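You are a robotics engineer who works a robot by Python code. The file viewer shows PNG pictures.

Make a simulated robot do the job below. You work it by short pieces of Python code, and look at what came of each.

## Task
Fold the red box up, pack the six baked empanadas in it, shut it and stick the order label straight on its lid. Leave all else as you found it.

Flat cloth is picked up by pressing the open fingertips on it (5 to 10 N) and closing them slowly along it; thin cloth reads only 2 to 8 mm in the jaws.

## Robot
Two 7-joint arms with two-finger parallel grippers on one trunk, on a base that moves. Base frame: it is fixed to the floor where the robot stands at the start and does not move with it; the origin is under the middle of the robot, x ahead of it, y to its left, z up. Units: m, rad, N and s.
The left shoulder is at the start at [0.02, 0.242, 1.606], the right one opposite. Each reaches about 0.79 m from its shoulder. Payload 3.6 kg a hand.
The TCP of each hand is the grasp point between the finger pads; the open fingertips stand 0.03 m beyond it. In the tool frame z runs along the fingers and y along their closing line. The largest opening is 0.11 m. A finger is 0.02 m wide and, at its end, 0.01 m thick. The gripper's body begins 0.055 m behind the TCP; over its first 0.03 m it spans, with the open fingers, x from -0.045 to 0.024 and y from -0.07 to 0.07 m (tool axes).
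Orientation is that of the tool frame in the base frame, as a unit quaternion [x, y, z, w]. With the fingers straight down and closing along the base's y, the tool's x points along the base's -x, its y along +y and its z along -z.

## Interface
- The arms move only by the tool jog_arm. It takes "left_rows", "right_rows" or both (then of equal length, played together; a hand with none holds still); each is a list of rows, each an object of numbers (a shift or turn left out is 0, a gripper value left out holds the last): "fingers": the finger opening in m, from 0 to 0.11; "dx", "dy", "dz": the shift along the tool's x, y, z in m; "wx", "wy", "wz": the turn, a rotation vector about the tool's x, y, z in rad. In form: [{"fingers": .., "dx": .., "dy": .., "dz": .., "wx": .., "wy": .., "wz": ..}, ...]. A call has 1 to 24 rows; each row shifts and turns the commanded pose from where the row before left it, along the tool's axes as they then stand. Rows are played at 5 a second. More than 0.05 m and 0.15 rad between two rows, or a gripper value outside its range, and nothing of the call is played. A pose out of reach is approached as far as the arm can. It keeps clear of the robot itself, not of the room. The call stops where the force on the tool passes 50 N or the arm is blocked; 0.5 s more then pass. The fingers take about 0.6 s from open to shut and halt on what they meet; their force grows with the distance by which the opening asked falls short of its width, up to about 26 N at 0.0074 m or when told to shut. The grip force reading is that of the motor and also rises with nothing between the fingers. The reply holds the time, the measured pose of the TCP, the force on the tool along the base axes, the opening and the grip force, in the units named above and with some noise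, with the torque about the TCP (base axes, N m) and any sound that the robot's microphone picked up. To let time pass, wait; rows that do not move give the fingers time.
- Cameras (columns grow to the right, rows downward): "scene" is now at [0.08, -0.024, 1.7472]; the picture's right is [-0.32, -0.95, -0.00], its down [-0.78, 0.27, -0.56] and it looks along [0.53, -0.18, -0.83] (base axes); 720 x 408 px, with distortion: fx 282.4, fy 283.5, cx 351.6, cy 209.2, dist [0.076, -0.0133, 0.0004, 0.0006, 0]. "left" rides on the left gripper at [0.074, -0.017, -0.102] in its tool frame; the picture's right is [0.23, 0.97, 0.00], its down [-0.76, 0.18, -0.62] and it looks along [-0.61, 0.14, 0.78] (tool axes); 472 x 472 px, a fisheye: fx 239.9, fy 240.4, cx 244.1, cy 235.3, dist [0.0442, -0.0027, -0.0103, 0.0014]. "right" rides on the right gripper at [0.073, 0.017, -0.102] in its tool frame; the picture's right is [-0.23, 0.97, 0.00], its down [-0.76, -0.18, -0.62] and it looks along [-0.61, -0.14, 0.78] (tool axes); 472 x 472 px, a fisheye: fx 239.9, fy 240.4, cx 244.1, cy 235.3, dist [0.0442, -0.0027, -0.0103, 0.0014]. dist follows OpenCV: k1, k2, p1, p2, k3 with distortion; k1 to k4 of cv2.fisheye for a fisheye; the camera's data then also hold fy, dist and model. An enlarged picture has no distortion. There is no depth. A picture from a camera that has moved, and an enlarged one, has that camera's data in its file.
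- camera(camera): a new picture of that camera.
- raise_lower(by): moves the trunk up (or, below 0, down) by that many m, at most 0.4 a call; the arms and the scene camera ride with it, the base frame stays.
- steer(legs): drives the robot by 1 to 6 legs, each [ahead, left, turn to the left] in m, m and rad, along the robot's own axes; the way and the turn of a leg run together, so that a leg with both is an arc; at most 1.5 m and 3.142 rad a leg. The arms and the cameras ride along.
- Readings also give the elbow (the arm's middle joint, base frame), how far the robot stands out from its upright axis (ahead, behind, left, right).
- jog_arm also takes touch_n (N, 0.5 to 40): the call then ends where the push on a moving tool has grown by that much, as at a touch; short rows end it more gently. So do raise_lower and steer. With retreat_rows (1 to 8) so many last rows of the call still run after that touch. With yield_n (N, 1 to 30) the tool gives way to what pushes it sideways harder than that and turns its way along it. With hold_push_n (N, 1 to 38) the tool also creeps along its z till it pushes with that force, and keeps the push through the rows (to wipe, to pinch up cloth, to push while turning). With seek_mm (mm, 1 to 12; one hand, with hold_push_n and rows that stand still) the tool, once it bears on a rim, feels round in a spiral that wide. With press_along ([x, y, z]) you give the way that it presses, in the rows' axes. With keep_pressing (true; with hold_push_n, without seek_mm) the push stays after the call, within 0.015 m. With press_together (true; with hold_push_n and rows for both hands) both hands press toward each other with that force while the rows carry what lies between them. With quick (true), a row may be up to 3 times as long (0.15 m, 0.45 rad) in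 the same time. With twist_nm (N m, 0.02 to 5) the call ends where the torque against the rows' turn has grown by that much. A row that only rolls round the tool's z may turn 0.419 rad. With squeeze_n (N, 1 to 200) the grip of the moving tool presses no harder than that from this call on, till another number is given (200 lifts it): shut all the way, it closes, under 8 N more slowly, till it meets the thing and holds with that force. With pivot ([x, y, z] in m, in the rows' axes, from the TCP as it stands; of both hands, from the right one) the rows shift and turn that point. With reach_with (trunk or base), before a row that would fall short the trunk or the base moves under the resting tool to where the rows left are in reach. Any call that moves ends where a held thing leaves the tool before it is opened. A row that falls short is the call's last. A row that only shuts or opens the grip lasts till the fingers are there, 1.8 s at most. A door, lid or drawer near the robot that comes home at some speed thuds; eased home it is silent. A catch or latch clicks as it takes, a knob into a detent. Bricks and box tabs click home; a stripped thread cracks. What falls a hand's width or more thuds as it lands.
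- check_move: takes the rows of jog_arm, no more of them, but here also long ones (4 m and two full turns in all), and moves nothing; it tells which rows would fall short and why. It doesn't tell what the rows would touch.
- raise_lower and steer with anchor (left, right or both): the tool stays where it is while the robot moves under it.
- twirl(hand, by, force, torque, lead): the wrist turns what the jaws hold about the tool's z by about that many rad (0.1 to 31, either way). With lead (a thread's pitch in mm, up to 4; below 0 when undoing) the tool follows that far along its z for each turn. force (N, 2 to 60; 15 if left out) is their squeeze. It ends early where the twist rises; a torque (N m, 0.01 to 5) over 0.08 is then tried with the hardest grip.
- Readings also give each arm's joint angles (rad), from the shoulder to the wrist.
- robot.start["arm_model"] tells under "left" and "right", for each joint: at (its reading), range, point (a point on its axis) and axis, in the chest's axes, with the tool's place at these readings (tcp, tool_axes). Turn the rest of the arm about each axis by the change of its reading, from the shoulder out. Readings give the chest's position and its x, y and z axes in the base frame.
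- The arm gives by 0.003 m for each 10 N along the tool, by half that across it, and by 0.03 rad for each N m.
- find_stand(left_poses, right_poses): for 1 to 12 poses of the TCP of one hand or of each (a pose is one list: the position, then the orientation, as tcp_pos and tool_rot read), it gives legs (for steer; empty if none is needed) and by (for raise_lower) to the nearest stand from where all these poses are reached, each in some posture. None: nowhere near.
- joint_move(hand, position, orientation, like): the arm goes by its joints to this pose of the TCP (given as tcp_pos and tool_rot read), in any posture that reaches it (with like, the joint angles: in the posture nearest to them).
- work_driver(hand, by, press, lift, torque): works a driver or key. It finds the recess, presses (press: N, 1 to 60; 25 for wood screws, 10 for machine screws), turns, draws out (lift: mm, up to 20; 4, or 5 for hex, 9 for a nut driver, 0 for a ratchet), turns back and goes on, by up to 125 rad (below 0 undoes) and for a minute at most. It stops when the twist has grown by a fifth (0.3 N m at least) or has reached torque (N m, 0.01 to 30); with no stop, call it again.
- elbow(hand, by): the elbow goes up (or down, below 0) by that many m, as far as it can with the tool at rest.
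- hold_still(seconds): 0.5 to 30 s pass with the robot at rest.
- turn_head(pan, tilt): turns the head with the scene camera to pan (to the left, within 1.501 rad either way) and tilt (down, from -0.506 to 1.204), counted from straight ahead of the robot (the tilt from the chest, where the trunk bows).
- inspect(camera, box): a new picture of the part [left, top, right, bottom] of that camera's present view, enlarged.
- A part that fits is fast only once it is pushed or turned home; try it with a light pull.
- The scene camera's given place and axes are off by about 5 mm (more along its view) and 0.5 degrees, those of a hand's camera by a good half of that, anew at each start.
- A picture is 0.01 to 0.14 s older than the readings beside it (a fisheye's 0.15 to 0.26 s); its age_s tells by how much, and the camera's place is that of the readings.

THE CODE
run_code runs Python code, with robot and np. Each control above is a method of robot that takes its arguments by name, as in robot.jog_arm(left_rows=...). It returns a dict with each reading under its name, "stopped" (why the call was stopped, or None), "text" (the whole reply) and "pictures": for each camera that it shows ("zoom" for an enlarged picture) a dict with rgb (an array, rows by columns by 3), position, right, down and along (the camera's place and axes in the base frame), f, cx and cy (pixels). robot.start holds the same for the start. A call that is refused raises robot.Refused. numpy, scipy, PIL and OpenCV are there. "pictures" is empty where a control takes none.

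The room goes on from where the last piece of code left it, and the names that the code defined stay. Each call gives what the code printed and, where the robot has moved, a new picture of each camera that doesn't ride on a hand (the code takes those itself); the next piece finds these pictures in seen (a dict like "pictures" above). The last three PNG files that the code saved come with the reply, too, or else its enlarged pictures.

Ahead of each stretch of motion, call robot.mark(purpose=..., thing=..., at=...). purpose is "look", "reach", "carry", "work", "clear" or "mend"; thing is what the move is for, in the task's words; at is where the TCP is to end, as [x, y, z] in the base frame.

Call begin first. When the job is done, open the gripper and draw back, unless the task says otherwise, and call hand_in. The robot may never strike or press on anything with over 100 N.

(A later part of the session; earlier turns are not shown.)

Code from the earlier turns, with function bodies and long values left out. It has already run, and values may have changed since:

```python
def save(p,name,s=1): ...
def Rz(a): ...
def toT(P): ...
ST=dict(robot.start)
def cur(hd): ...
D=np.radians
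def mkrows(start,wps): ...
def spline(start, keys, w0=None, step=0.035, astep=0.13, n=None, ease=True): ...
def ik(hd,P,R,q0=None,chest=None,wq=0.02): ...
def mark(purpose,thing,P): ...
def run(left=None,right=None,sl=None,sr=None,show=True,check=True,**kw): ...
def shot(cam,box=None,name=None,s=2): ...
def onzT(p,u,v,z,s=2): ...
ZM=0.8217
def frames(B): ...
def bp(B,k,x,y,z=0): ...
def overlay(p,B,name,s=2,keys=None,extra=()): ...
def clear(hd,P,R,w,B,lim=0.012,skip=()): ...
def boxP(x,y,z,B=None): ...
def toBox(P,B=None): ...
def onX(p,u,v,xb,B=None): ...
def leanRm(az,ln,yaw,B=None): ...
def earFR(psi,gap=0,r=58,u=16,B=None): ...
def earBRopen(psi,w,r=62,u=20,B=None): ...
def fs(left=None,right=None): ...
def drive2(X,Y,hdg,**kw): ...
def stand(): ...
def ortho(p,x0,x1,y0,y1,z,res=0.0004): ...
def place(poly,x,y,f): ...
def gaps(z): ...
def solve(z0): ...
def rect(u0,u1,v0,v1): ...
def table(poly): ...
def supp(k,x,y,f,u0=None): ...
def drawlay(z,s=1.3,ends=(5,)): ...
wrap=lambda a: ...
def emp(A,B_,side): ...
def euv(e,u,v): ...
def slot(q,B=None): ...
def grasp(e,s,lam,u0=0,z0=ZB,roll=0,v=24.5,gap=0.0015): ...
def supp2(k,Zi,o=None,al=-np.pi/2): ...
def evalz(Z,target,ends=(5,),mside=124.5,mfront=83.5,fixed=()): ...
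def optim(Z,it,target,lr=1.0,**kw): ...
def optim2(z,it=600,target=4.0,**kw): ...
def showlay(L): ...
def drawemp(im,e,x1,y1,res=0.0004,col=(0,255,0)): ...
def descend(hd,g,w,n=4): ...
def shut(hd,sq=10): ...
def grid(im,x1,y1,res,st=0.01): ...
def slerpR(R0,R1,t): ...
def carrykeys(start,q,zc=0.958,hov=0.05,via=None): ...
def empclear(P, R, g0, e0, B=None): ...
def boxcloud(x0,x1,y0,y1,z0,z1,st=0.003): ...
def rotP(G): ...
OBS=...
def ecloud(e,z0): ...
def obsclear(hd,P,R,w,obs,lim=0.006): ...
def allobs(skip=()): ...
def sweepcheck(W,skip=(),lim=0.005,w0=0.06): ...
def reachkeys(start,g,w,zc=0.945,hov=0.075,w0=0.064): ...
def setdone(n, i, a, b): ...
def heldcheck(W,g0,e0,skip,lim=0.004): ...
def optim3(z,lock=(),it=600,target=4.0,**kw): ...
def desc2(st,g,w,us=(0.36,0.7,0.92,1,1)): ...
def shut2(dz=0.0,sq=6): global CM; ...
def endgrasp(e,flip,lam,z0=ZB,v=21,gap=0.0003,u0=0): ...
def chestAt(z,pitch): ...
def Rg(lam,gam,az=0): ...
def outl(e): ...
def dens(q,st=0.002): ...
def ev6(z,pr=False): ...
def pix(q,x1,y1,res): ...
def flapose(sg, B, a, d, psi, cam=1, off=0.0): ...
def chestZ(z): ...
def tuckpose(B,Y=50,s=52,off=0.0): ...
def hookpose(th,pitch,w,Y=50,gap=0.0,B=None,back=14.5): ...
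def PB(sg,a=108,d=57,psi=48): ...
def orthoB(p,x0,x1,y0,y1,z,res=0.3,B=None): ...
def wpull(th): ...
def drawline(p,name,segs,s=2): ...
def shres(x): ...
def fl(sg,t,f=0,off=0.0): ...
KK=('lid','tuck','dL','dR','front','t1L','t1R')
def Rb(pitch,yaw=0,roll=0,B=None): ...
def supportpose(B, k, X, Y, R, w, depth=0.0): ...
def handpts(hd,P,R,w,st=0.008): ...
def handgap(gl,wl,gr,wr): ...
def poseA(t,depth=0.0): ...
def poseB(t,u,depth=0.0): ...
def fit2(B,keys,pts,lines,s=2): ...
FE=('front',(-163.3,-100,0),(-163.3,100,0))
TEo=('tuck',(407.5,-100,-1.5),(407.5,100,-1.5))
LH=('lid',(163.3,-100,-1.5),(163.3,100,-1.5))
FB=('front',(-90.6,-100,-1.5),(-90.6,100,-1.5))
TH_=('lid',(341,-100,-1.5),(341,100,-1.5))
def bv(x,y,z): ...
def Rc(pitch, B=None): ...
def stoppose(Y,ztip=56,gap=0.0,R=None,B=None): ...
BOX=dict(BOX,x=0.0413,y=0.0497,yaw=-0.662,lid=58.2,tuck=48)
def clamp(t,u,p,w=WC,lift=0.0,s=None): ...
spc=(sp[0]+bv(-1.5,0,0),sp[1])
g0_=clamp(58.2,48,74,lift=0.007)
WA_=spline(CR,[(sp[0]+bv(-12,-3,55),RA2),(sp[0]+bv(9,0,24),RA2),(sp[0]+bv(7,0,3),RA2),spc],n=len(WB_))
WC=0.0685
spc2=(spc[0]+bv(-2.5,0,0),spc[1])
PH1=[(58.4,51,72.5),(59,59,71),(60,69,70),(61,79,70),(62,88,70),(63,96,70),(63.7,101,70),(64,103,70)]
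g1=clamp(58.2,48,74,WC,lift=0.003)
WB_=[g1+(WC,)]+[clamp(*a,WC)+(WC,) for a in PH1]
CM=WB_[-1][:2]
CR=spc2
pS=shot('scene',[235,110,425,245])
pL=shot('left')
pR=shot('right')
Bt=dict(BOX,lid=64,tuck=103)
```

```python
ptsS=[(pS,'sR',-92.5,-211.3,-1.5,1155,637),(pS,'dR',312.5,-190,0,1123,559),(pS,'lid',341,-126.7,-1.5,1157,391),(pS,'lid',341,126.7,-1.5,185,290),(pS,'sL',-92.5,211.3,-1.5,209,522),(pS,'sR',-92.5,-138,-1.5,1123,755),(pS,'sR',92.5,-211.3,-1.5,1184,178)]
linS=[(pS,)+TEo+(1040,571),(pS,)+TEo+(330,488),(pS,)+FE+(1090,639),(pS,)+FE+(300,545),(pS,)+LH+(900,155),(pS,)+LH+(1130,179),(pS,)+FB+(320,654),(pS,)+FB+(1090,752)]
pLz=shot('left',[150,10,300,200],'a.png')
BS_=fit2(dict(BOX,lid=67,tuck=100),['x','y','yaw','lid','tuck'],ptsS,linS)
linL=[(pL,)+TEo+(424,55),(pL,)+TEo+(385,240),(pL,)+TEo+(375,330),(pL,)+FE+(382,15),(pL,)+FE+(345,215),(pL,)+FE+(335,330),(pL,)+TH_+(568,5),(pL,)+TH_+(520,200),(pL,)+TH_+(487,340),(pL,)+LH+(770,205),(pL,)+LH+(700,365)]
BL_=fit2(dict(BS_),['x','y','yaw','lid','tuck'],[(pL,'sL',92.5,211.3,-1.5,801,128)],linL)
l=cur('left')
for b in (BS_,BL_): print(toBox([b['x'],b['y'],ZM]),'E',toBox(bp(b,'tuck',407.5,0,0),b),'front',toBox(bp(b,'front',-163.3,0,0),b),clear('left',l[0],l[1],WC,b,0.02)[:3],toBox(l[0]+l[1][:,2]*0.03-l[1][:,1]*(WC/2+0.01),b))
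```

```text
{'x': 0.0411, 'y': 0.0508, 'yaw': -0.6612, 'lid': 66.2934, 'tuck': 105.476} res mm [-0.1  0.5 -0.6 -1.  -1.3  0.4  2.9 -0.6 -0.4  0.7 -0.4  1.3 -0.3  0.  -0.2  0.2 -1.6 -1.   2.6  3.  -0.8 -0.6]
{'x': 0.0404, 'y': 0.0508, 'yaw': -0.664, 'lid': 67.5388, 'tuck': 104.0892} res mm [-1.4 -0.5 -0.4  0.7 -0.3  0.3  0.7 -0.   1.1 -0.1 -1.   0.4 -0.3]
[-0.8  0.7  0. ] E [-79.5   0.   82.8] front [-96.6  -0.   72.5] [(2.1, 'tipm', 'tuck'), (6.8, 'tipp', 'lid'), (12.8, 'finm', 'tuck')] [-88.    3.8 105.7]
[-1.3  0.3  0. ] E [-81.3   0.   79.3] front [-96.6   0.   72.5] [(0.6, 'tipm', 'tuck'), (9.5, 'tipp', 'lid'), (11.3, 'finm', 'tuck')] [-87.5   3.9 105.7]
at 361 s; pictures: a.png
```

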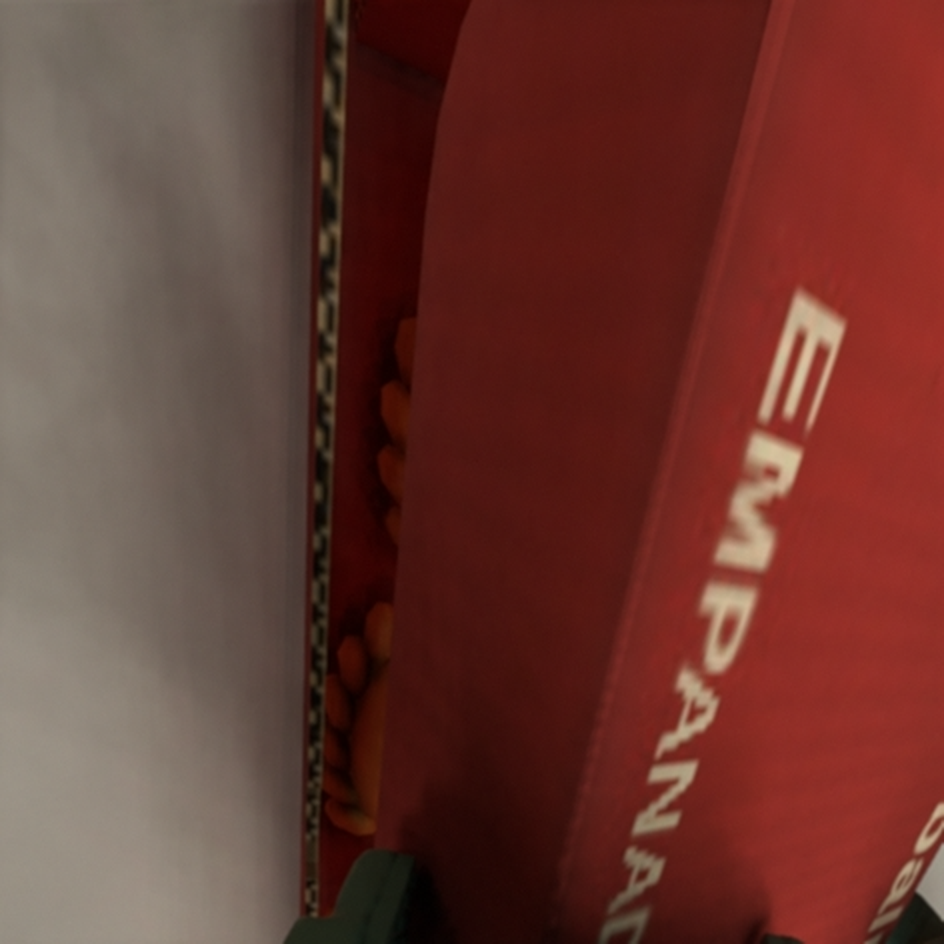

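```python
BOX=dict(BOX,x=0.0408,y=0.0506,lid=67.0,tuck=104.8)
Pc0=CM[0]+0.03*CM[1][:,2]-CM[1][:,1]*WC/2
F_=frames(BOX)['tuck'];loc=(np.linalg.inv(F_)@np.r_[Pc0,1])[:3]*1000;print(loc);s0=loc[0]-341;BY=loc[1]
e0=Pc0-(F_@np.array([loc[0]/1000,loc[1]/1000,-0.0015,1]))[:3]
def cl2(t,u,p): g=clamp(t,u,p,WC,s=s0);return g[0]+e0,g[1],WC
W=[cl2(68.3,104.5,70),cl2(70.5,103.5,70),cl2(72.8,101.5,70),cl2(74.5,99,69.5)]
gl=W[-1];Pu=gl[0]+0.03*gl[1][:,2]+gl[1][:,1]*WC/2
F_=frames(dict(BOX,lid=74.5))['lid'];lu=(np.linalg.inv(F_)@np.r_[Pu,1])[:3]*1000;print('upper tip on lid',lu)
def upper(t,p,w,depth=0.0):
    F_=frames(dict(BOX,lid=t))['lid'];R=Rc(p);P=(F_@np.array([lu[0]/1000,lu[1]/1000,(-1.5+depth)/1000,1]))[:3]
    return P-0.03*R[:,2]-R[:,1]*w/2,R,w
W+=[upper(75,73,0.076,0.5),upper(75.5,76,0.088,1),upper(77,78,0.098,1),upper(80,78,0.1,1),upper(83.5,78,0.1,1),upper(86,78,0.1,1),upper(87,78,0.1,1)]
for w_,t,u in zip(W,(68.3,70.5,72.8,74.5,75,75.5,77,80,83.5,86,87),(104.5,103.5,101.5,99,94,94,93,92,91,90,90)):
    print(toBox(w_[0]),clear('left',w_[0],w_[1],w_[2],dict(BOX,lid=t,tuck=u),0.012)[:3],handgap(w_,w_[2],CR,0))
print(robot.check_move(left_rows=mkrows(CM,W+[upper(93,78,0.1)]))['text'])
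```

```text
[379.617   5.597  -1.966]
upper tip on lid [282.558   5.597  -3.265]
[-56.7   5.6 144.7] [(0.9, 'tipm', 'tuck'), (7.5, 'tipp', 'lid'), (11.0, 'finm', 'tuck')] [(22.2, 'body', 'R')]
[-58.5   5.6 138.2] [(0.9, 'tipm', 'tuck'), (5.5, 'tipp', 'lid'), (10.7, 'finm', 'tuck')] [(26.0, 'body', 'R')]
[-60.7   5.6 131.5] [(0.9, 'tipm', 'tuck'), (3.4, 'tipp', 'lid'), (10.6, 'finm', 'tuck')] [(25.2, 'body', 'R')]
[-63.2   5.6 126.8] [(0.9, 'tipm', 'tuck'), (1.8, 'tipp', 'lid'), (9.5, 'tipm', 'front')] [(26.3, 'body', 'R')]
[-66.7   5.6 125.1] [(-0.3, 'tipp', 'lid'), (6.3, 'tipm', 'tuck'), (10.1, 'tipm', 'front')] [(26.0, 'body', 'R')]
[-71.9   5.6 124.5] [(-0.6, 'tipp', 'lid')] [(26.6, 'body', 'R')]
[-77.    5.6 122.2] [(-0.6, 'tipp', 'lid')] [(28.4, 'body', 'R')]
[-79.4   5.6 115.9] [(-0.6, 'tipp', 'lid')] [(29.2, 'body', 'R')]
[-80.7   5.6 108.7] [(-0.6, 'tipp', 'lid')] [(29.9, 'body', 'R')]
[-81.3   5.6 103.6] [(-0.6, 'tipp', 'lid')] [(30.5, 'body', 'R')]
[-81.5   5.6 101.5] [(-0.6, 'tipp', 'lid')] [(30.5, 'body', 'R')]
every row is in reach
at 361 s; pictures: scene
```

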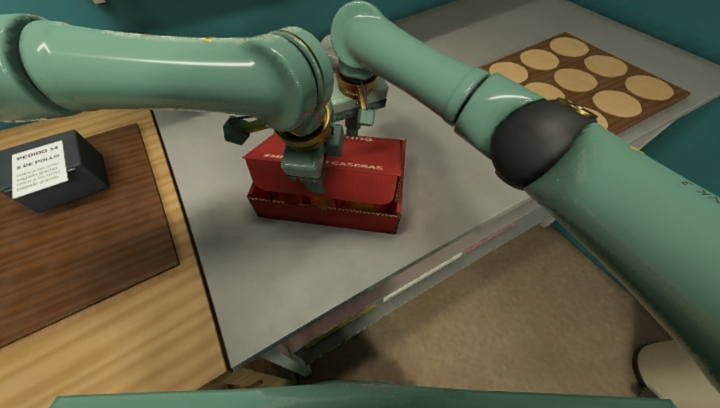

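```python
W=W[:4]+[W[3]]+W[4:]
mark('work','lid of the red box',W[-1][0])
r=run(left=W,sl=CM);CM=W[-1][:2]
print(toBox(cur('left')[0]),toBox(CM[0]))
pS=shot('scene',[235,110,425,245]);pL=shot('left')
Bt=dict(BOX,lid=87,tuck=90)
overlay(pS,Bt,'a.png',keys=('lid','front','t1L','t1R'));save(pL,'b.png',2);save(pS,'c.png',2)
```

```text
t=363.9 stopped=None
left P=[-0.02   0.103  0.924] z=[ 0.168 -0.136 -0.976] y=[ 0.77  -0.601  0.216] F=[ 0.6 -0.1  4.8] T=[-0.11 -0.24 -0.02] w=0.1003 g=0.7
right P=[ 0.105 -0.034  0.908] z=[ 0.142 -0.011 -0.99 ] y=[0.099 0.995 0.003] F=[ 0.  -0.2 -0.1] T=[-0.    0.02 -0.01] w=0.0000 g=18.6
left joints allow a turn about the tool's z of: [3.491, -2.618]
stops so far: 1
[-79.7   3.8 102.5] [-81.5   5.6 101.5]
at 364 s; pictures: scene, a.png, b.png, c.png
```

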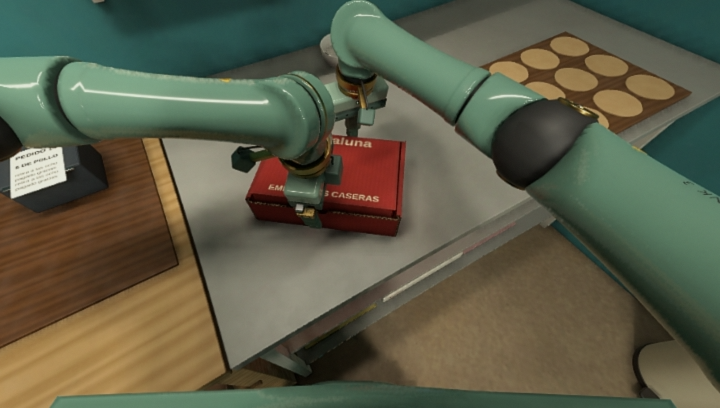

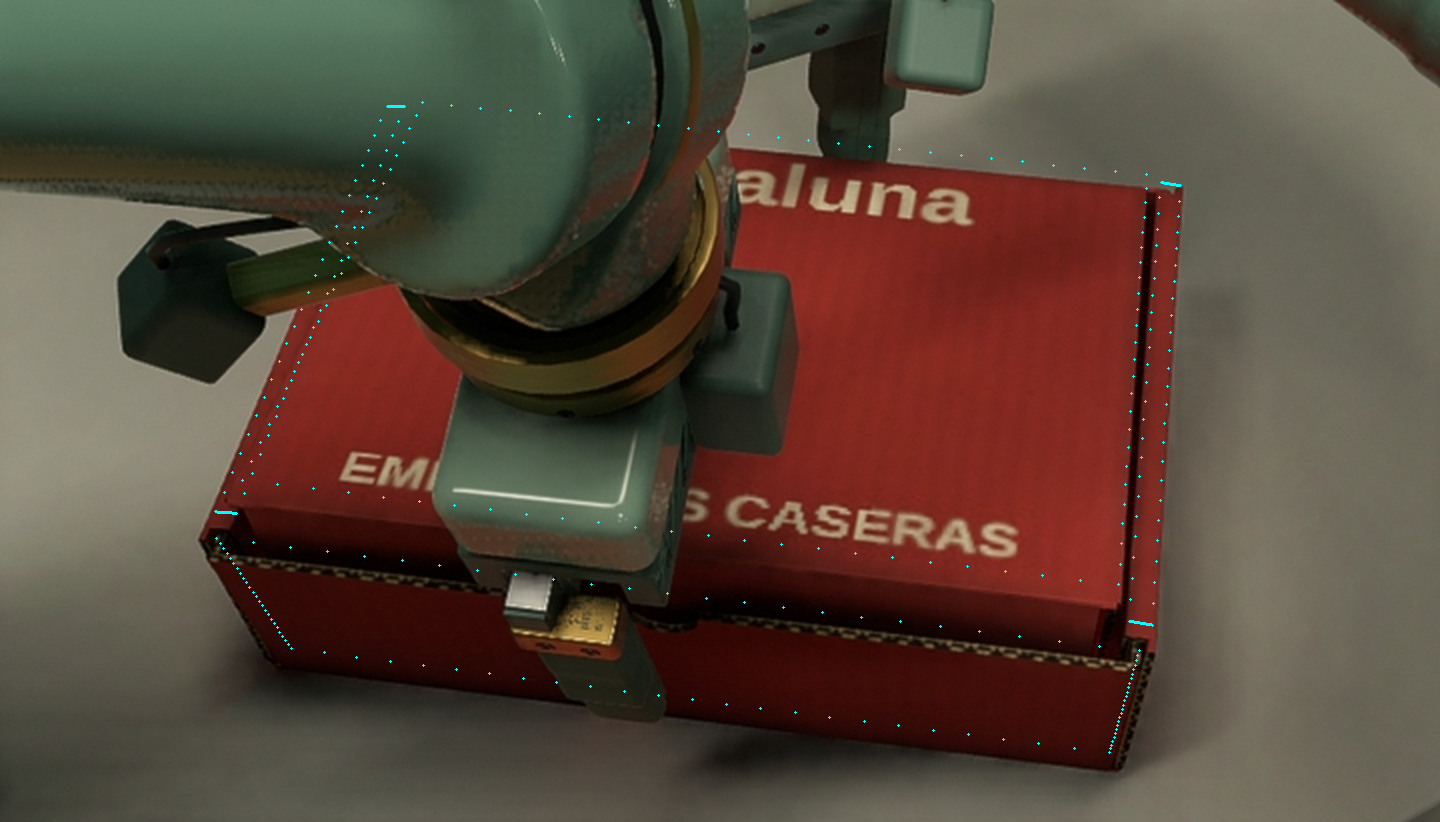

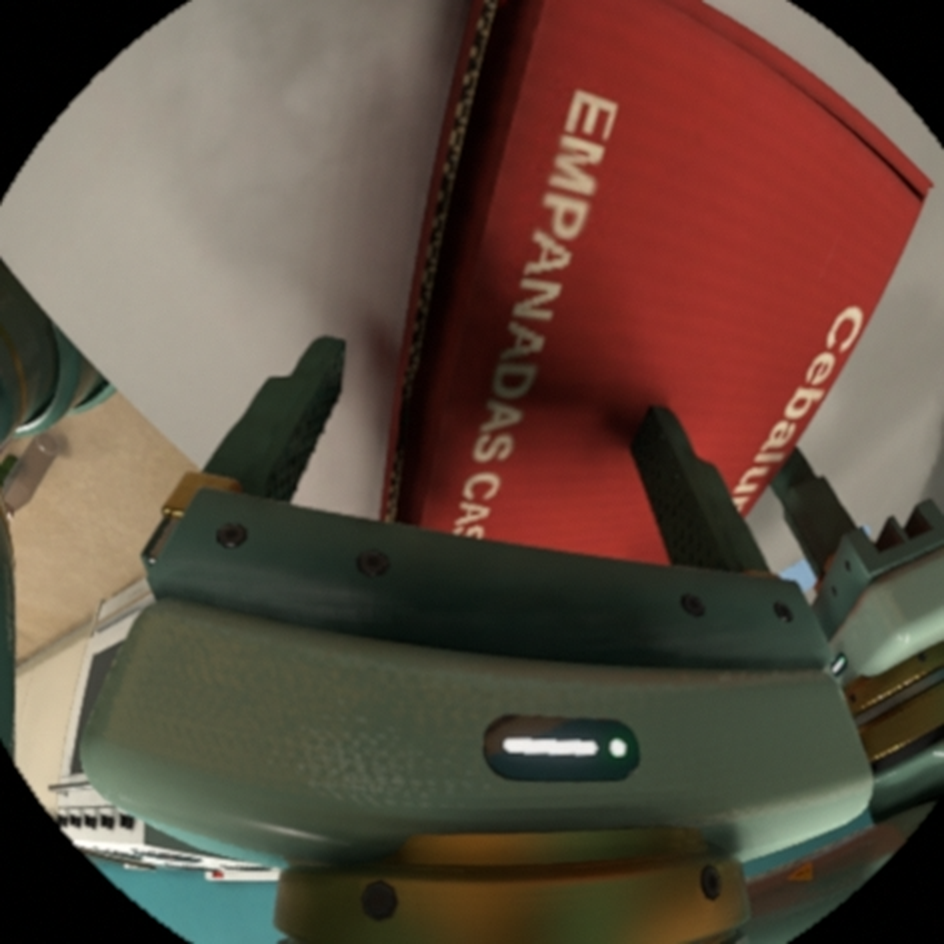

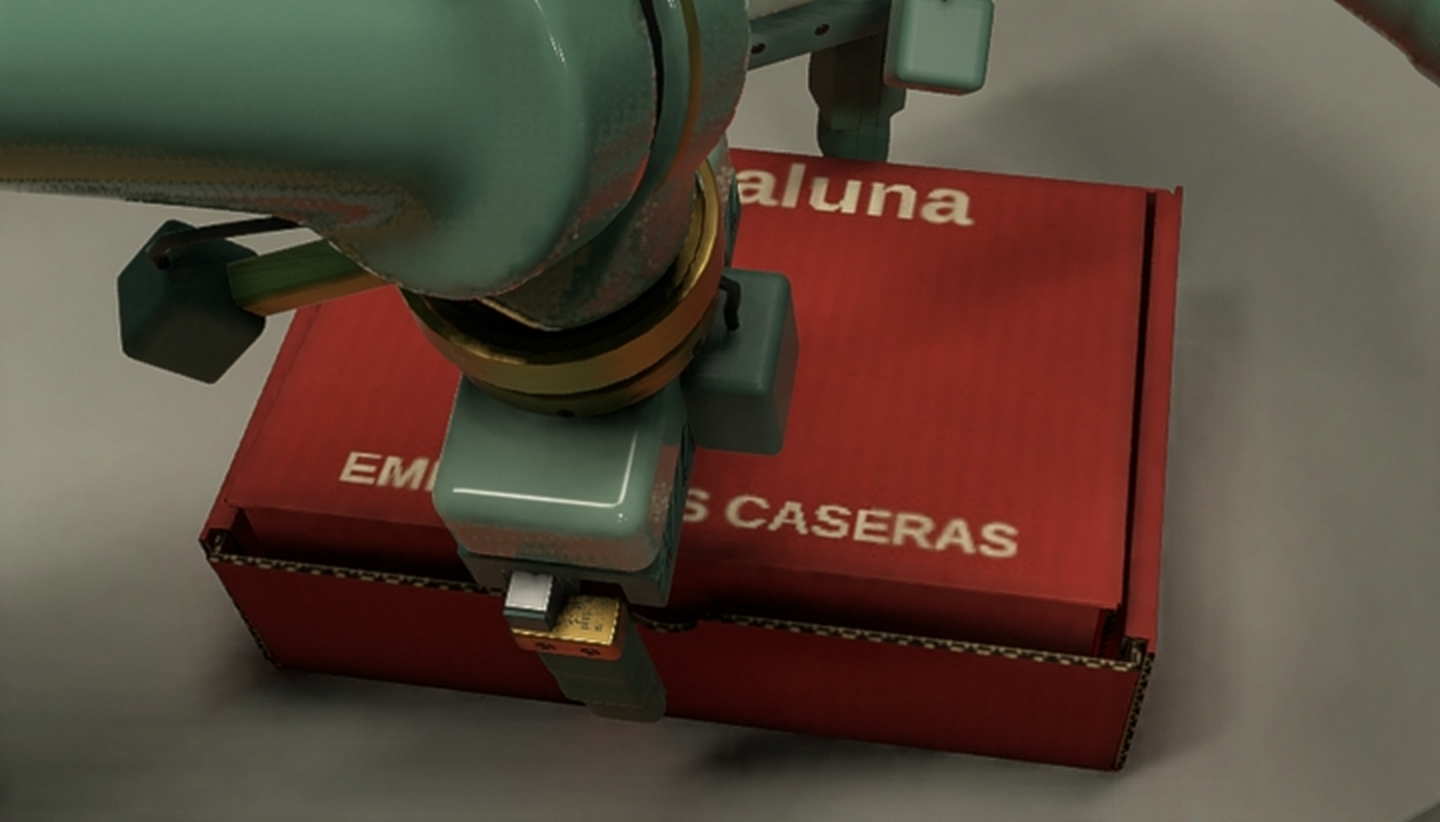

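```python
W=[(CM[0]+bv(-0.1*i,0,-2.0*i),CM[1]) for i in range(1,9)]
mark('work','lid of the red box',W[-1][0])
r=run(left=W,sl=CM,touch_n=6)
print(r['text'][-400:])
print(toBox(cur('left')[0]),toBox(W[-1][0]))
pS=shot('scene',[235,110,425,245],'a.png');pL=shot('left',None,'b.png')
```

```text
t=365.9 stopped=None
left P=[-0.021  0.104  0.911] z=[ 0.173 -0.14  -0.975] y=[ 0.769 -0.599  0.223] F=[0.8 0.2 7.6] T=[-0.26 -0.36  0.02] w=0.1003 g=1.3
right P=[ 0.105 -0.033  0.907] z=[ 0.142 -0.011 -0.99 ] y=[0.099 0.995 0.003] F=[ 1.   0.7 -0.5] T=[-0.01 -0.03 -0.04] w=0.0000 g=18.8
left joints allow a turn about the tool's z of: [3.491, -2.618]
stops so far: 1
[0.3642, -0.4082, 1.0857]
left joints allow a turn about the tool's z of: [3.491, -2.618]
trunk travel left (down, up): [-0.281, 0.482]
robot x, y, heading: [0.196, -0.0115, -0.682]
stands out: [0.661, 0.303, 0.414, 0.3]
chest position: [0.2388, -0.0543, 1.1668]
chest axes: [[0.7666, -0.6204, -0.1657], [0.6291, 0.7773, -0.0002], [0.1289, -0.1041, 0.9862]]
head pan, tilt: [0.0, 1.0]
stops so far: 1
[-81.3   4.2  89.4] [-82.3   5.6  85.5]
at 366 s; pictures: scene, a.png, b.png
```

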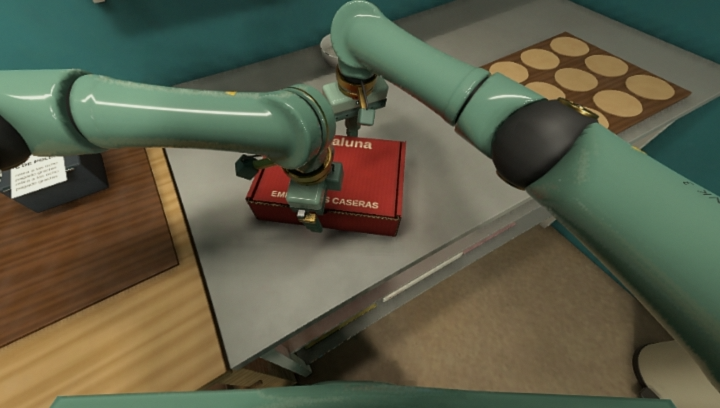

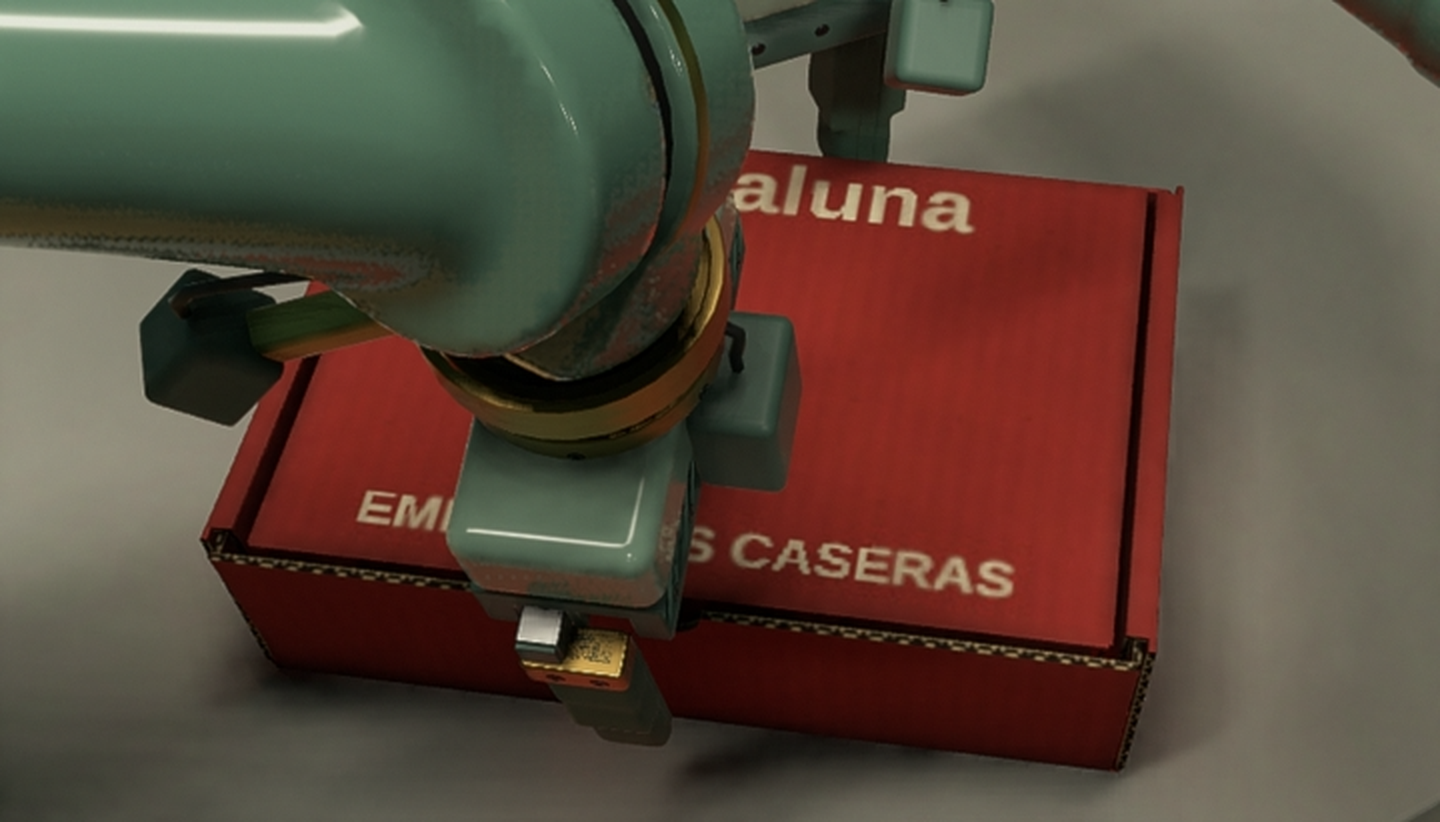

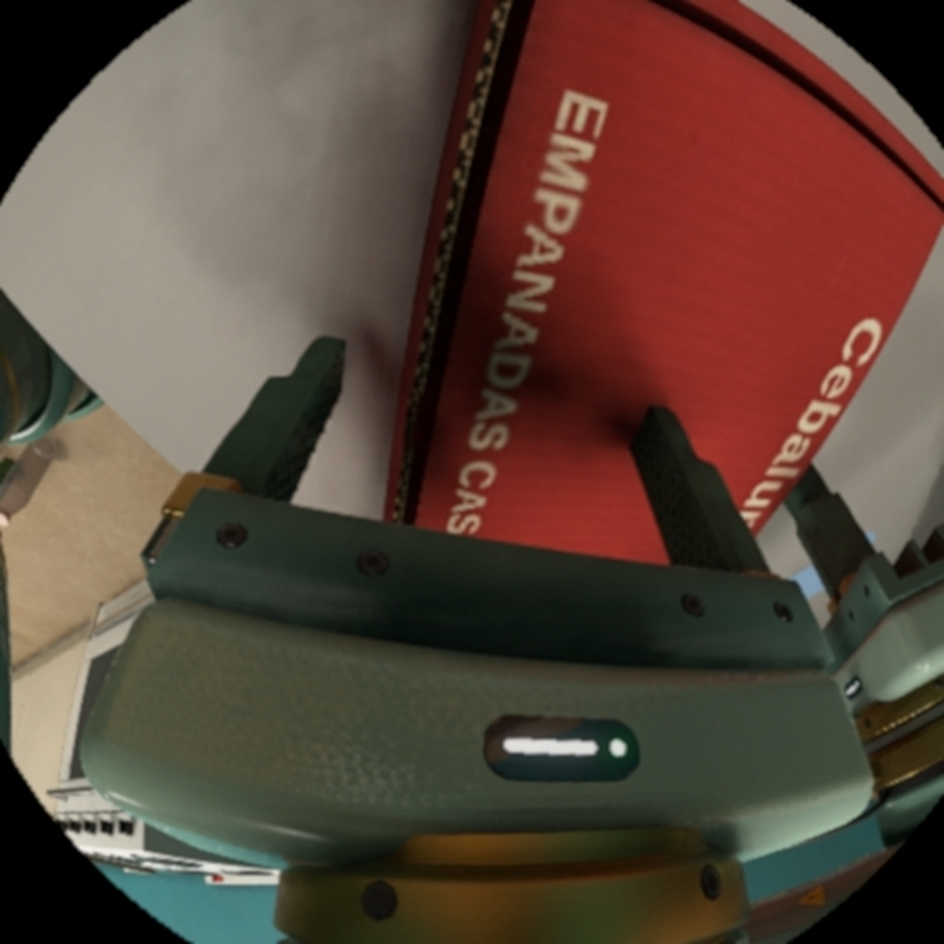

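```python
def Rl(pitch,yaw):   # closing line upright, camera to the left; yaw in the table frame (deg)
    b=Rz(D(yaw))@np.array([-np.cos(D(pitch)),0,np.sin(D(pitch))]);x=Rz(D(yaw))@np.array([0,1,0.]);return np.array([x,np.cross(-b,x),-b]).T
d_=bv(-4,0.5,0);BOX=dict(BOX,x=BOX['x']+d_[0],y=BOX['y']+d_[1],lid=92,tuck=88)
CM=W[-1][:2]
LB=dict(near=np.array([0.231,0.510,0.900]),yaw=1.7)
def labpose(eng,pitch=5,dz=0.0): 
    R=Rl(pitch,LB['yaw']);return LB['near']+Rz(D(LB['yaw']))@np.array([eng,0,0])+[0,0,dz]-0.03*R[:,2],R
preL=labpose(-0.035,6,0.004)
W1=[(CM[0]+[0,0,0.006],CM[1],0.1),(CM[0]+[0,0,0.02],CM[1],0.1),(CM[0]+[-0.002,0.004,0.045],slerpR(CM[1],preL[1],0.02),0.09)]
W2=spline(W1[-1][:2],[((-0.015,0.19,0.985),slerpR(CM[1],preL[1],0.22),0.07),((0.04,0.37,0.965),slerpR(CM[1],preL[1],0.65),0.04),((0.115,0.49,0.92),slerpR(CM[1],preL[1],0.96),0.03),(preL[0],preL[1],0.03)],w0=0.09,step=0.036,astep=0.12)
print(len(W2))
OBS['board']=boxcloud(0.025,0.447,0.375,0.63,0.8275,0.828,st=0.008)
q=None
for w_ in W1+W2+[labpose(0.017)+(0.03,)]:
    q,e,el=ik('left',w_[0],w_[1],q)
    print(w_[0],clear('left',w_[0],w_[1],w_[2],BOX,0.02)[:1],obsclear('left',w_[0],w_[1],w_[2],OBS,0.02)[:2],q,el)
gp=(boxP(-36,0,90)-0.03*Rl(9,np.degrees(BOX['yaw']))[:,2],Rl(9,np.degrees(BOX['yaw'])))
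print(robot.check_move(left_rows=mkrows(CM,W1[-1:]+W2[1::2]+[labpose(0.017),((0.12,0.49,0.95),Rl(7,0)),((0.03,0.3,0.96),Rl(8,-20)),gp,(gp[0]-gp[1][:,2]*0.05,gp[1])]))['text'])
```

```text
15
[-0.021  0.106  0.913] [(-0.6, 'tipp', 'lid')] [] [ 1.629  0.463 -1.668  2.     1.75  -1.741  0.391] [0.059 0.396 1.129]
[-0.021  0.106  0.927] [(13.4, 'tipp', 'lid')] [] [ 1.662  0.465 -1.658  2.009  1.794 -1.756  0.399] [0.06  0.396 1.139]
[-0.023  0.11   0.952] [] [] [ 1.729  0.473 -1.652  2.052  1.848 -1.787  0.453] [0.061 0.398 1.159]
[-0.022  0.129  0.963] [] [] [ 1.771  0.521 -1.671  2.151  1.827 -1.816  0.544] [0.063 0.413 1.17 ]
[-0.019  0.16   0.979] [] [] [ 1.836  0.6   -1.706  2.3    1.793 -1.874  0.686] [0.063 0.438 1.187]
[-0.015  0.193  0.985] [] [] [ 1.876  0.676 -1.757  2.435  1.733 -1.943  0.823] [0.062 0.462 1.194]
[-0.009  0.226  0.984] [] [] [ 1.895  0.738 -1.823  2.513  1.675 -2.016  0.928] [0.06  0.482 1.196]
[-0.     0.259  0.981] [] [] [ 1.91   0.778 -1.893  2.513  1.643 -2.073  0.988] [0.057 0.495 1.196]
[0.01  0.293 0.977] [] [] [ 1.907  0.831 -1.979  2.513  1.561 -2.132  1.053] [0.054 0.512 1.191]
[0.022 0.326 0.973] [] [] [ 1.869  0.892 -2.084  2.513  1.403 -2.209  1.145] [0.05  0.531 1.178]
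[0.035 0.358 0.967] [] [] [ 1.716  0.991 -2.184  2.513  1.07  -2.338  1.265] [0.039 0.562 1.143]
[0.048 0.389 0.961] [] [] [ 1.64   1.202 -2.381  2.513  0.445 -2.165  1.191] [0.003 0.624 1.13 ]
[0.063 0.421 0.951] [] [] [ 1.647  1.429 -2.463  2.513  0.081 -1.924  1.066] [-0.046  0.677  1.135]
[0.08  0.452 0.939] [] [] [ 1.641  1.58  -2.457  2.513 -0.053 -1.803  1.012] [-0.083  0.705  1.14 ]
[0.1   0.477 0.927] [] [] [ 1.634  1.621 -2.463  2.452 -0.12  -1.783  1.08 ] [-0.095  0.712  1.141]
[0.123 0.495 0.917] [] [] [ 1.626  1.58  -2.475  2.331 -0.151 -1.804  1.211] [-0.084  0.706  1.139]
[0.15  0.504 0.91 ] [] [(17.5, 'body', 'board')] [ 1.638  1.55  -2.463  2.225 -0.162 -1.745  1.25 ] [-0.076  0.7    1.138]
[0.166 0.508 0.907] [] [(13.4, 'body', 'board')] [ 1.642  1.523 -2.456  2.165 -0.159 -1.721  1.276] [-0.069  0.695  1.138]
[0.218 0.51  0.903] [(15.2, 'body', 'table')] [(7.8, 'body', 'board'), (13.0, 'tipm', 'label')] [ 1.673  1.438 -2.431  1.991 -0.15  -1.598  1.289] [-0.047  0.678  1.138]
left hand would fall short: row 3, 4, 5, 6, 7, 8, 9, 10, 11, 12 (row 3: joint 4 at its end (1 is at the shoulder); short by 0.011 m and 0.035 rad; another posture of the arm reaches the last pose; with reach_with the robot looks for a place from which the rows are in reach)
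at 366 s; pictures: scene
```

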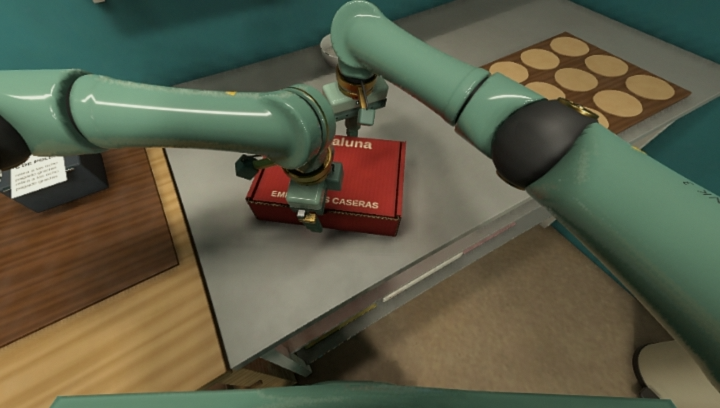

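```python
W1=[(CM[0]+[0,0,0.006],CM[1],0.1),(CM[0]+[0,0,0.02],CM[1],0.1),(CM[0]+[0.004,0.004,0.045],slerpR(CM[1],preL[1],0.02),0.09)]
W2=spline(W1[-1][:2],[((0.035,0.17,0.975),slerpR(CM[1],preL[1],0.22),0.07),((0.125,0.33,0.95),slerpR(CM[1],preL[1],0.68),0.04),((0.158,0.46,0.915),slerpR(CM[1],preL[1],0.96),0.03),(preL[0],preL[1],0.03)],w0=0.09,step=0.036,astep=0.12)
print(len(W2))
q=None
for w_ in W1+W2+[labpose(0.017)+(0.03,)]:
    q,e,el=ik('left',w_[0],w_[1],q)
    print(w_[0],clear('left',w_[0],w_[1],w_[2],BOX,0.02)[:1],obsclear('left',w_[0],w_[1],w_[2],OBS,0.02)[:2],q,el,handgap(w_,w_[2],CR,0))
print(robot.check_move(left_rows=mkrows(CM,W1[-1:]+W2[1::2]+[labpose(0.017),((0.19,0.49,0.94),Rl(7,0)),((0.13,0.33,0.95),Rl(8,-15)),((0.04,0.18,0.945),Rl(8,-30)),gp,(gp[0]-gp[1][:,2]*0.05,gp[1])]))['text'])
```

```text
15
[-0.021  0.106  0.913] [(-0.6, 'tipp', 'lid')] [] [ 1.629  0.463 -1.668  2.     1.75  -1.741  0.391] [0.059 0.396 1.129] [(31.0, 'body', 'R')]
[-0.021  0.106  0.927] [(13.4, 'tipp', 'lid')] [] [ 1.662  0.465 -1.658  2.009  1.794 -1.756  0.399] [0.06  0.396 1.139] [(31.0, 'body', 'R')]
[-0.017  0.11   0.952] [] [] [ 1.725  0.482 -1.647  2.039  1.847 -1.785  0.43 ] [0.061 0.4   1.158] [(36.1, 'body', 'R')]
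[-0.004  0.123  0.96 ] [] [] [ 1.748  0.533 -1.656  2.092  1.81  -1.804  0.469] [0.063 0.416 1.164] [(46.4, 'body', 'R')]
[0.017 0.147 0.971] [] [] [ 1.775  0.619 -1.673  2.175  1.739 -1.839  0.529] [0.064 0.443 1.171] []
[0.036 0.172 0.975] [] [] [ 1.78   0.707 -1.697  2.253  1.642 -1.874  0.587] [0.062 0.471 1.171] []
[0.054 0.198 0.974] [] [] [ 1.763  0.796 -1.726  2.323  1.517 -1.906  0.637] [0.059 0.499 1.165] []
[0.072 0.225 0.97 ] [] [] [ 1.732  0.889 -1.757  2.38   1.37  -1.929  0.674] [0.052 0.527 1.157] []
[0.089 0.252 0.966] [] [] [ 1.69   0.983 -1.793  2.422  1.2   -1.935  0.699] [0.042 0.555 1.148] []
[0.104 0.28  0.96 ] [] [] [ 1.643  1.076 -1.837  2.448  1.008 -1.922  0.721] [0.029 0.583 1.14 ] []
[0.117 0.309 0.954] [] [] [ 1.595  1.164 -1.887  2.457  0.805 -1.896  0.751] [0.014 0.608 1.133] []
[0.128 0.339 0.948] [] [] [ 1.548  1.246 -1.939  2.45   0.603 -1.863  0.793] [-0.002  0.63   1.13 ] []
[0.137 0.369 0.94 ] [] [] [ 1.503  1.321 -1.992  2.425  0.409 -1.819  0.847] [-0.018  0.649  1.128] []
[0.145 0.401 0.931] [] [] [ 1.454  1.382 -2.041  2.378  0.228 -1.787  0.933] [-0.033  0.665  1.127] []
[0.153 0.433 0.921] [] [] [ 1.404  1.427 -2.082  2.315  0.076 -1.78   1.048] [-0.045  0.675  1.127] []
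[0.159 0.465 0.914] [] [] [ 1.364  1.463 -2.114  2.244 -0.04  -1.783  1.17 ] [-0.055  0.684  1.128] []
[0.164 0.493 0.909] [] [(16.5, 'body', 'board')] [ 1.348  1.511 -2.134  2.194 -0.128 -1.73   1.223] [-0.066  0.693  1.133] []
[0.166 0.508 0.907] [] [(13.4, 'body', 'board')] [ 1.34   1.535 -2.143  2.165 -0.171 -1.706  1.255] [-0.072  0.697  1.135] []
[0.218 0.51  0.903] [(15.2, 'body', 'table')] [(7.8, 'body', 'board'), (13.0, 'tipm', 'label')] [ 1.385  1.467 -2.114  1.991 -0.182 -1.562  1.235] [-0.055  0.684  1.13 ] []
every row is in reach
at 366 s; pictures: scene
```

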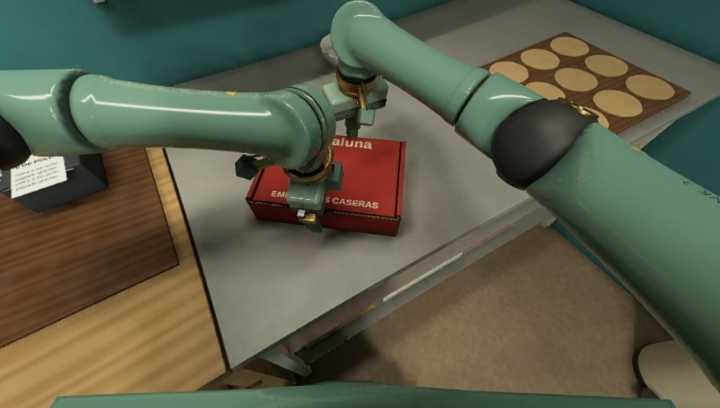

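```python
mark('clear','lid of the red box',W1[-1][0])
r=run(left=W1,sl=CM,show=False);CM=W1[-1][:2]
pS0=shot('scene',[235,110,425,245])
if not r['stopped']:
    mark('reach','order label',labpose(0.017)[0])
    r=run(left=W2,sl=CM);CM=preL
print(CM[0],ST['left_joint angles'],toT(ST['left_elbow']))
pS=shot('scene',[235,110,425,245],'a.png');pL=shot('left',None,'b.png');pP=shot('scene',[0,115,130,230],'c.png')
```

```text
t=370.9 stopped=None
left P=[0.165 0.507 0.906] z=[ 0.994  0.029 -0.107] y=[0.107 0.003 0.994] F=[ 0.2  0.  -0.3] T=[-0.02  0.03 -0.01] w=0.0303 g=0.1
right P=[ 0.105 -0.033  0.907] z=[ 0.142 -0.011 -0.99 ] y=[0.099 0.995 0.003] F=[0.4 0.3 0.9] T=[-0.01 -0.01  0.04] w=0.0000 g=18.4
left joints allow a turn about the tool's z of: [4.189, -1.745]
stops so far: 1
[0.166 0.508 0.907] [1.229, 1.531, -2.033, 2.168, -0.168, -1.714, 1.253] [-0.071  0.699  1.131]
at 371 s; pictures: scene, a.png, b.png, c.png
```

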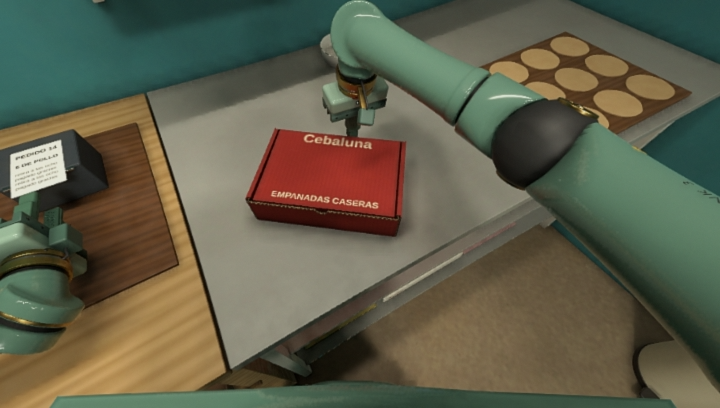

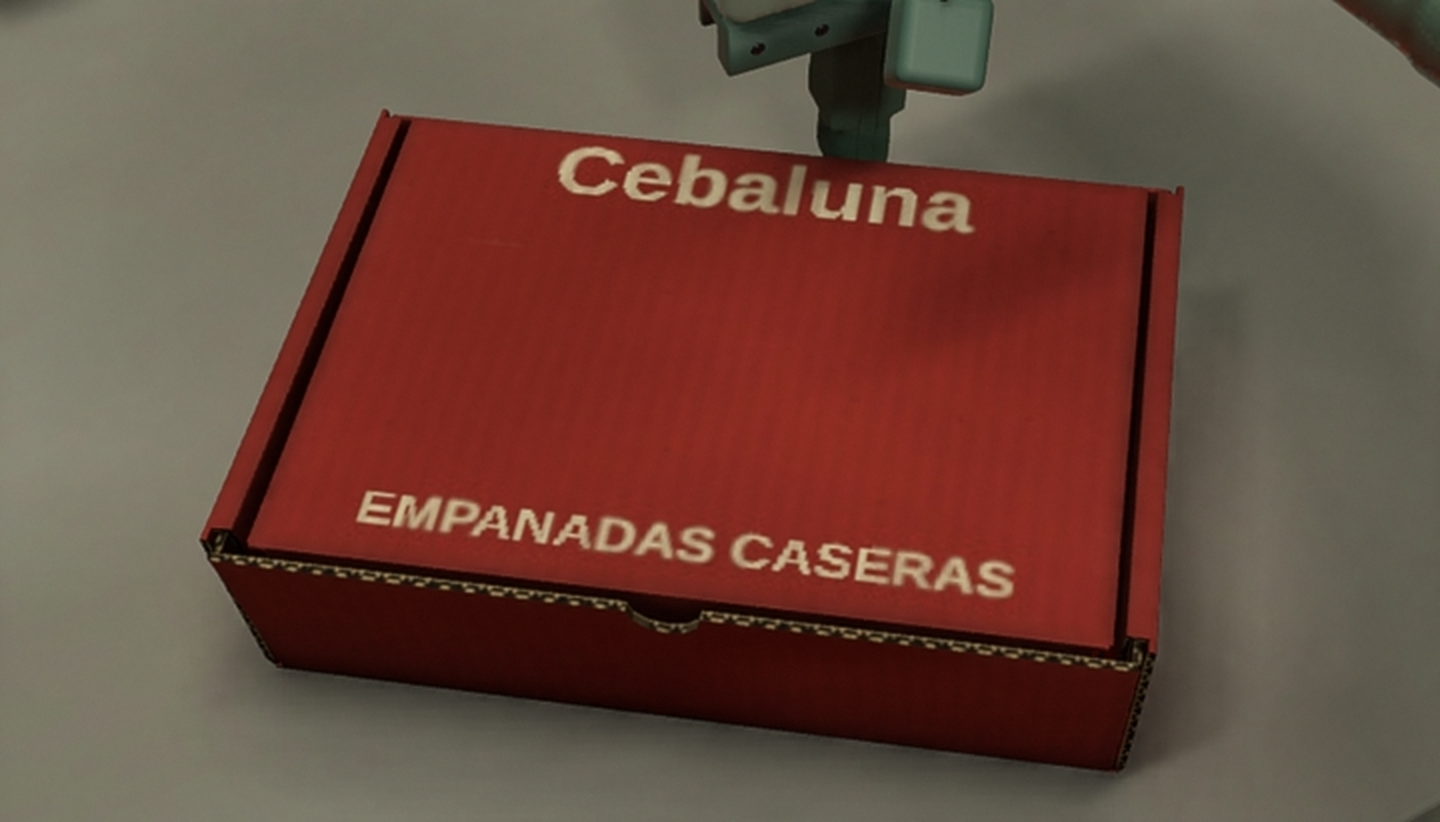

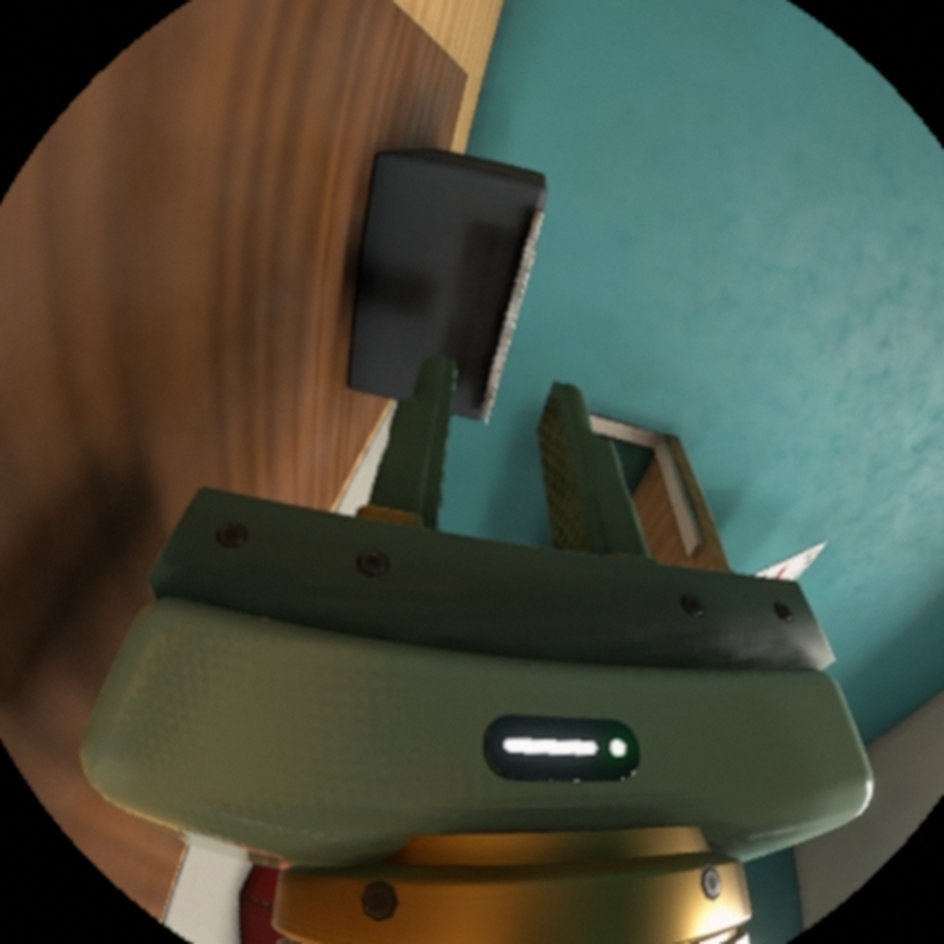

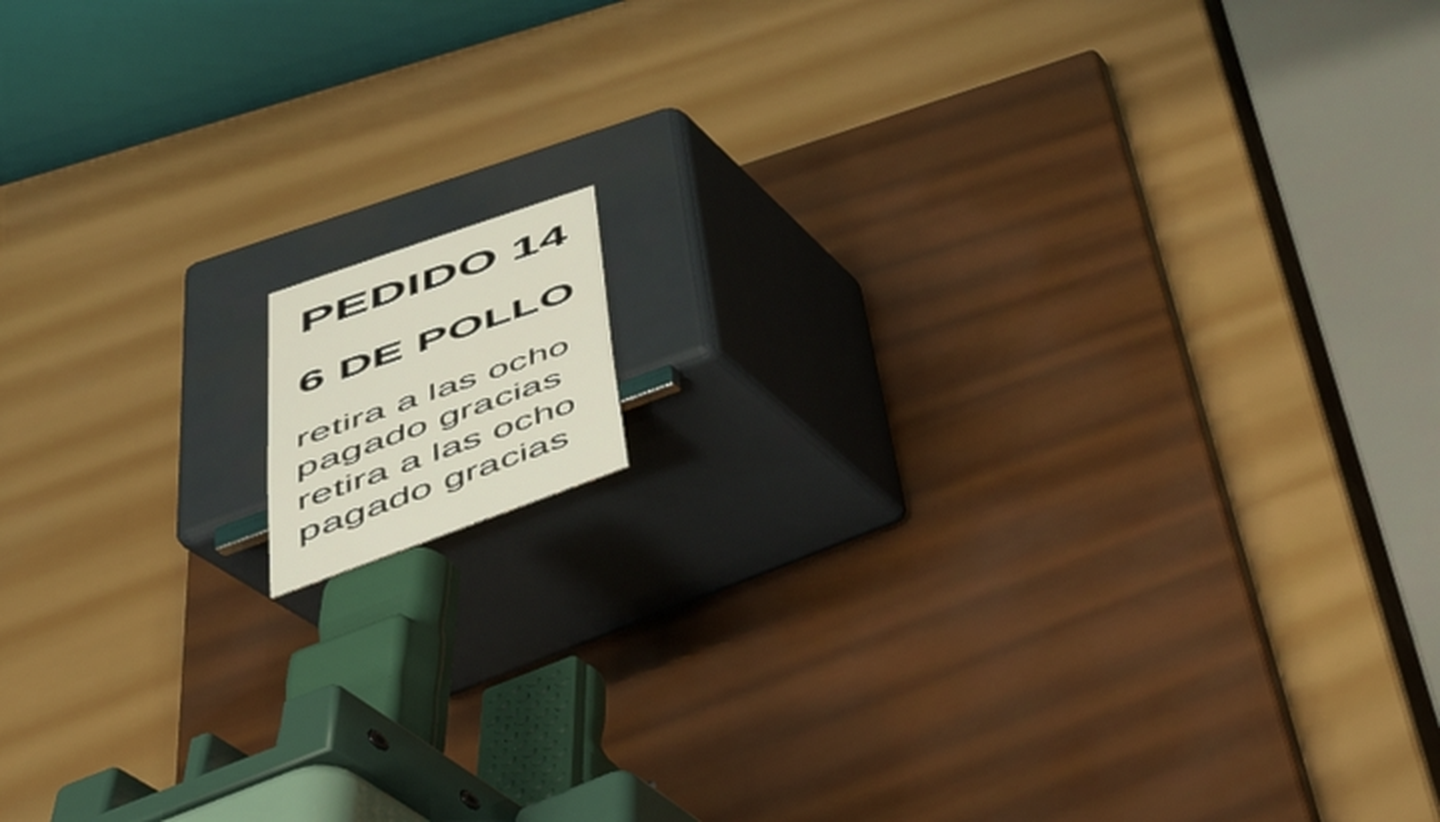

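```python
pLz=shot('left',[215,85,305,220],'a.png');print(toT(pLz['position']))
cs=[(268,293),(595,185),(629,466),(271,599)]
for z in (0.899,0.901):
    C=np.array([onzT(pP,u,v,z) for u,v in cs]);print(z,C,np.linalg.norm(C-np.roll(C,-1,0),axis=1),np.degrees(np.arctan2(*((C[0]+C[1]-C[2]-C[3])[1::-1]))))
print('bar',onzT(pP,215,546,0.898),onzT(pP,679,383,0.898))
```

```text
[0.053 0.578 0.896]
0.899 [[0.349 0.556 0.899]
 [0.351 0.479 0.899]
 [0.236 0.475 0.899]
 [0.233 0.551 0.899]] [0.077 0.115 0.077 0.116] 2.0032095555697547
0.901 [[0.346 0.554 0.901]
 [0.347 0.477 0.901]
 [0.233 0.473 0.901]
 [0.231 0.55  0.901]] [0.077 0.114 0.076 0.115] 2.0032095555697826
bar [0.26  0.565 0.898] [0.261 0.463 0.898]
at 371 s; pictures: a.png
```

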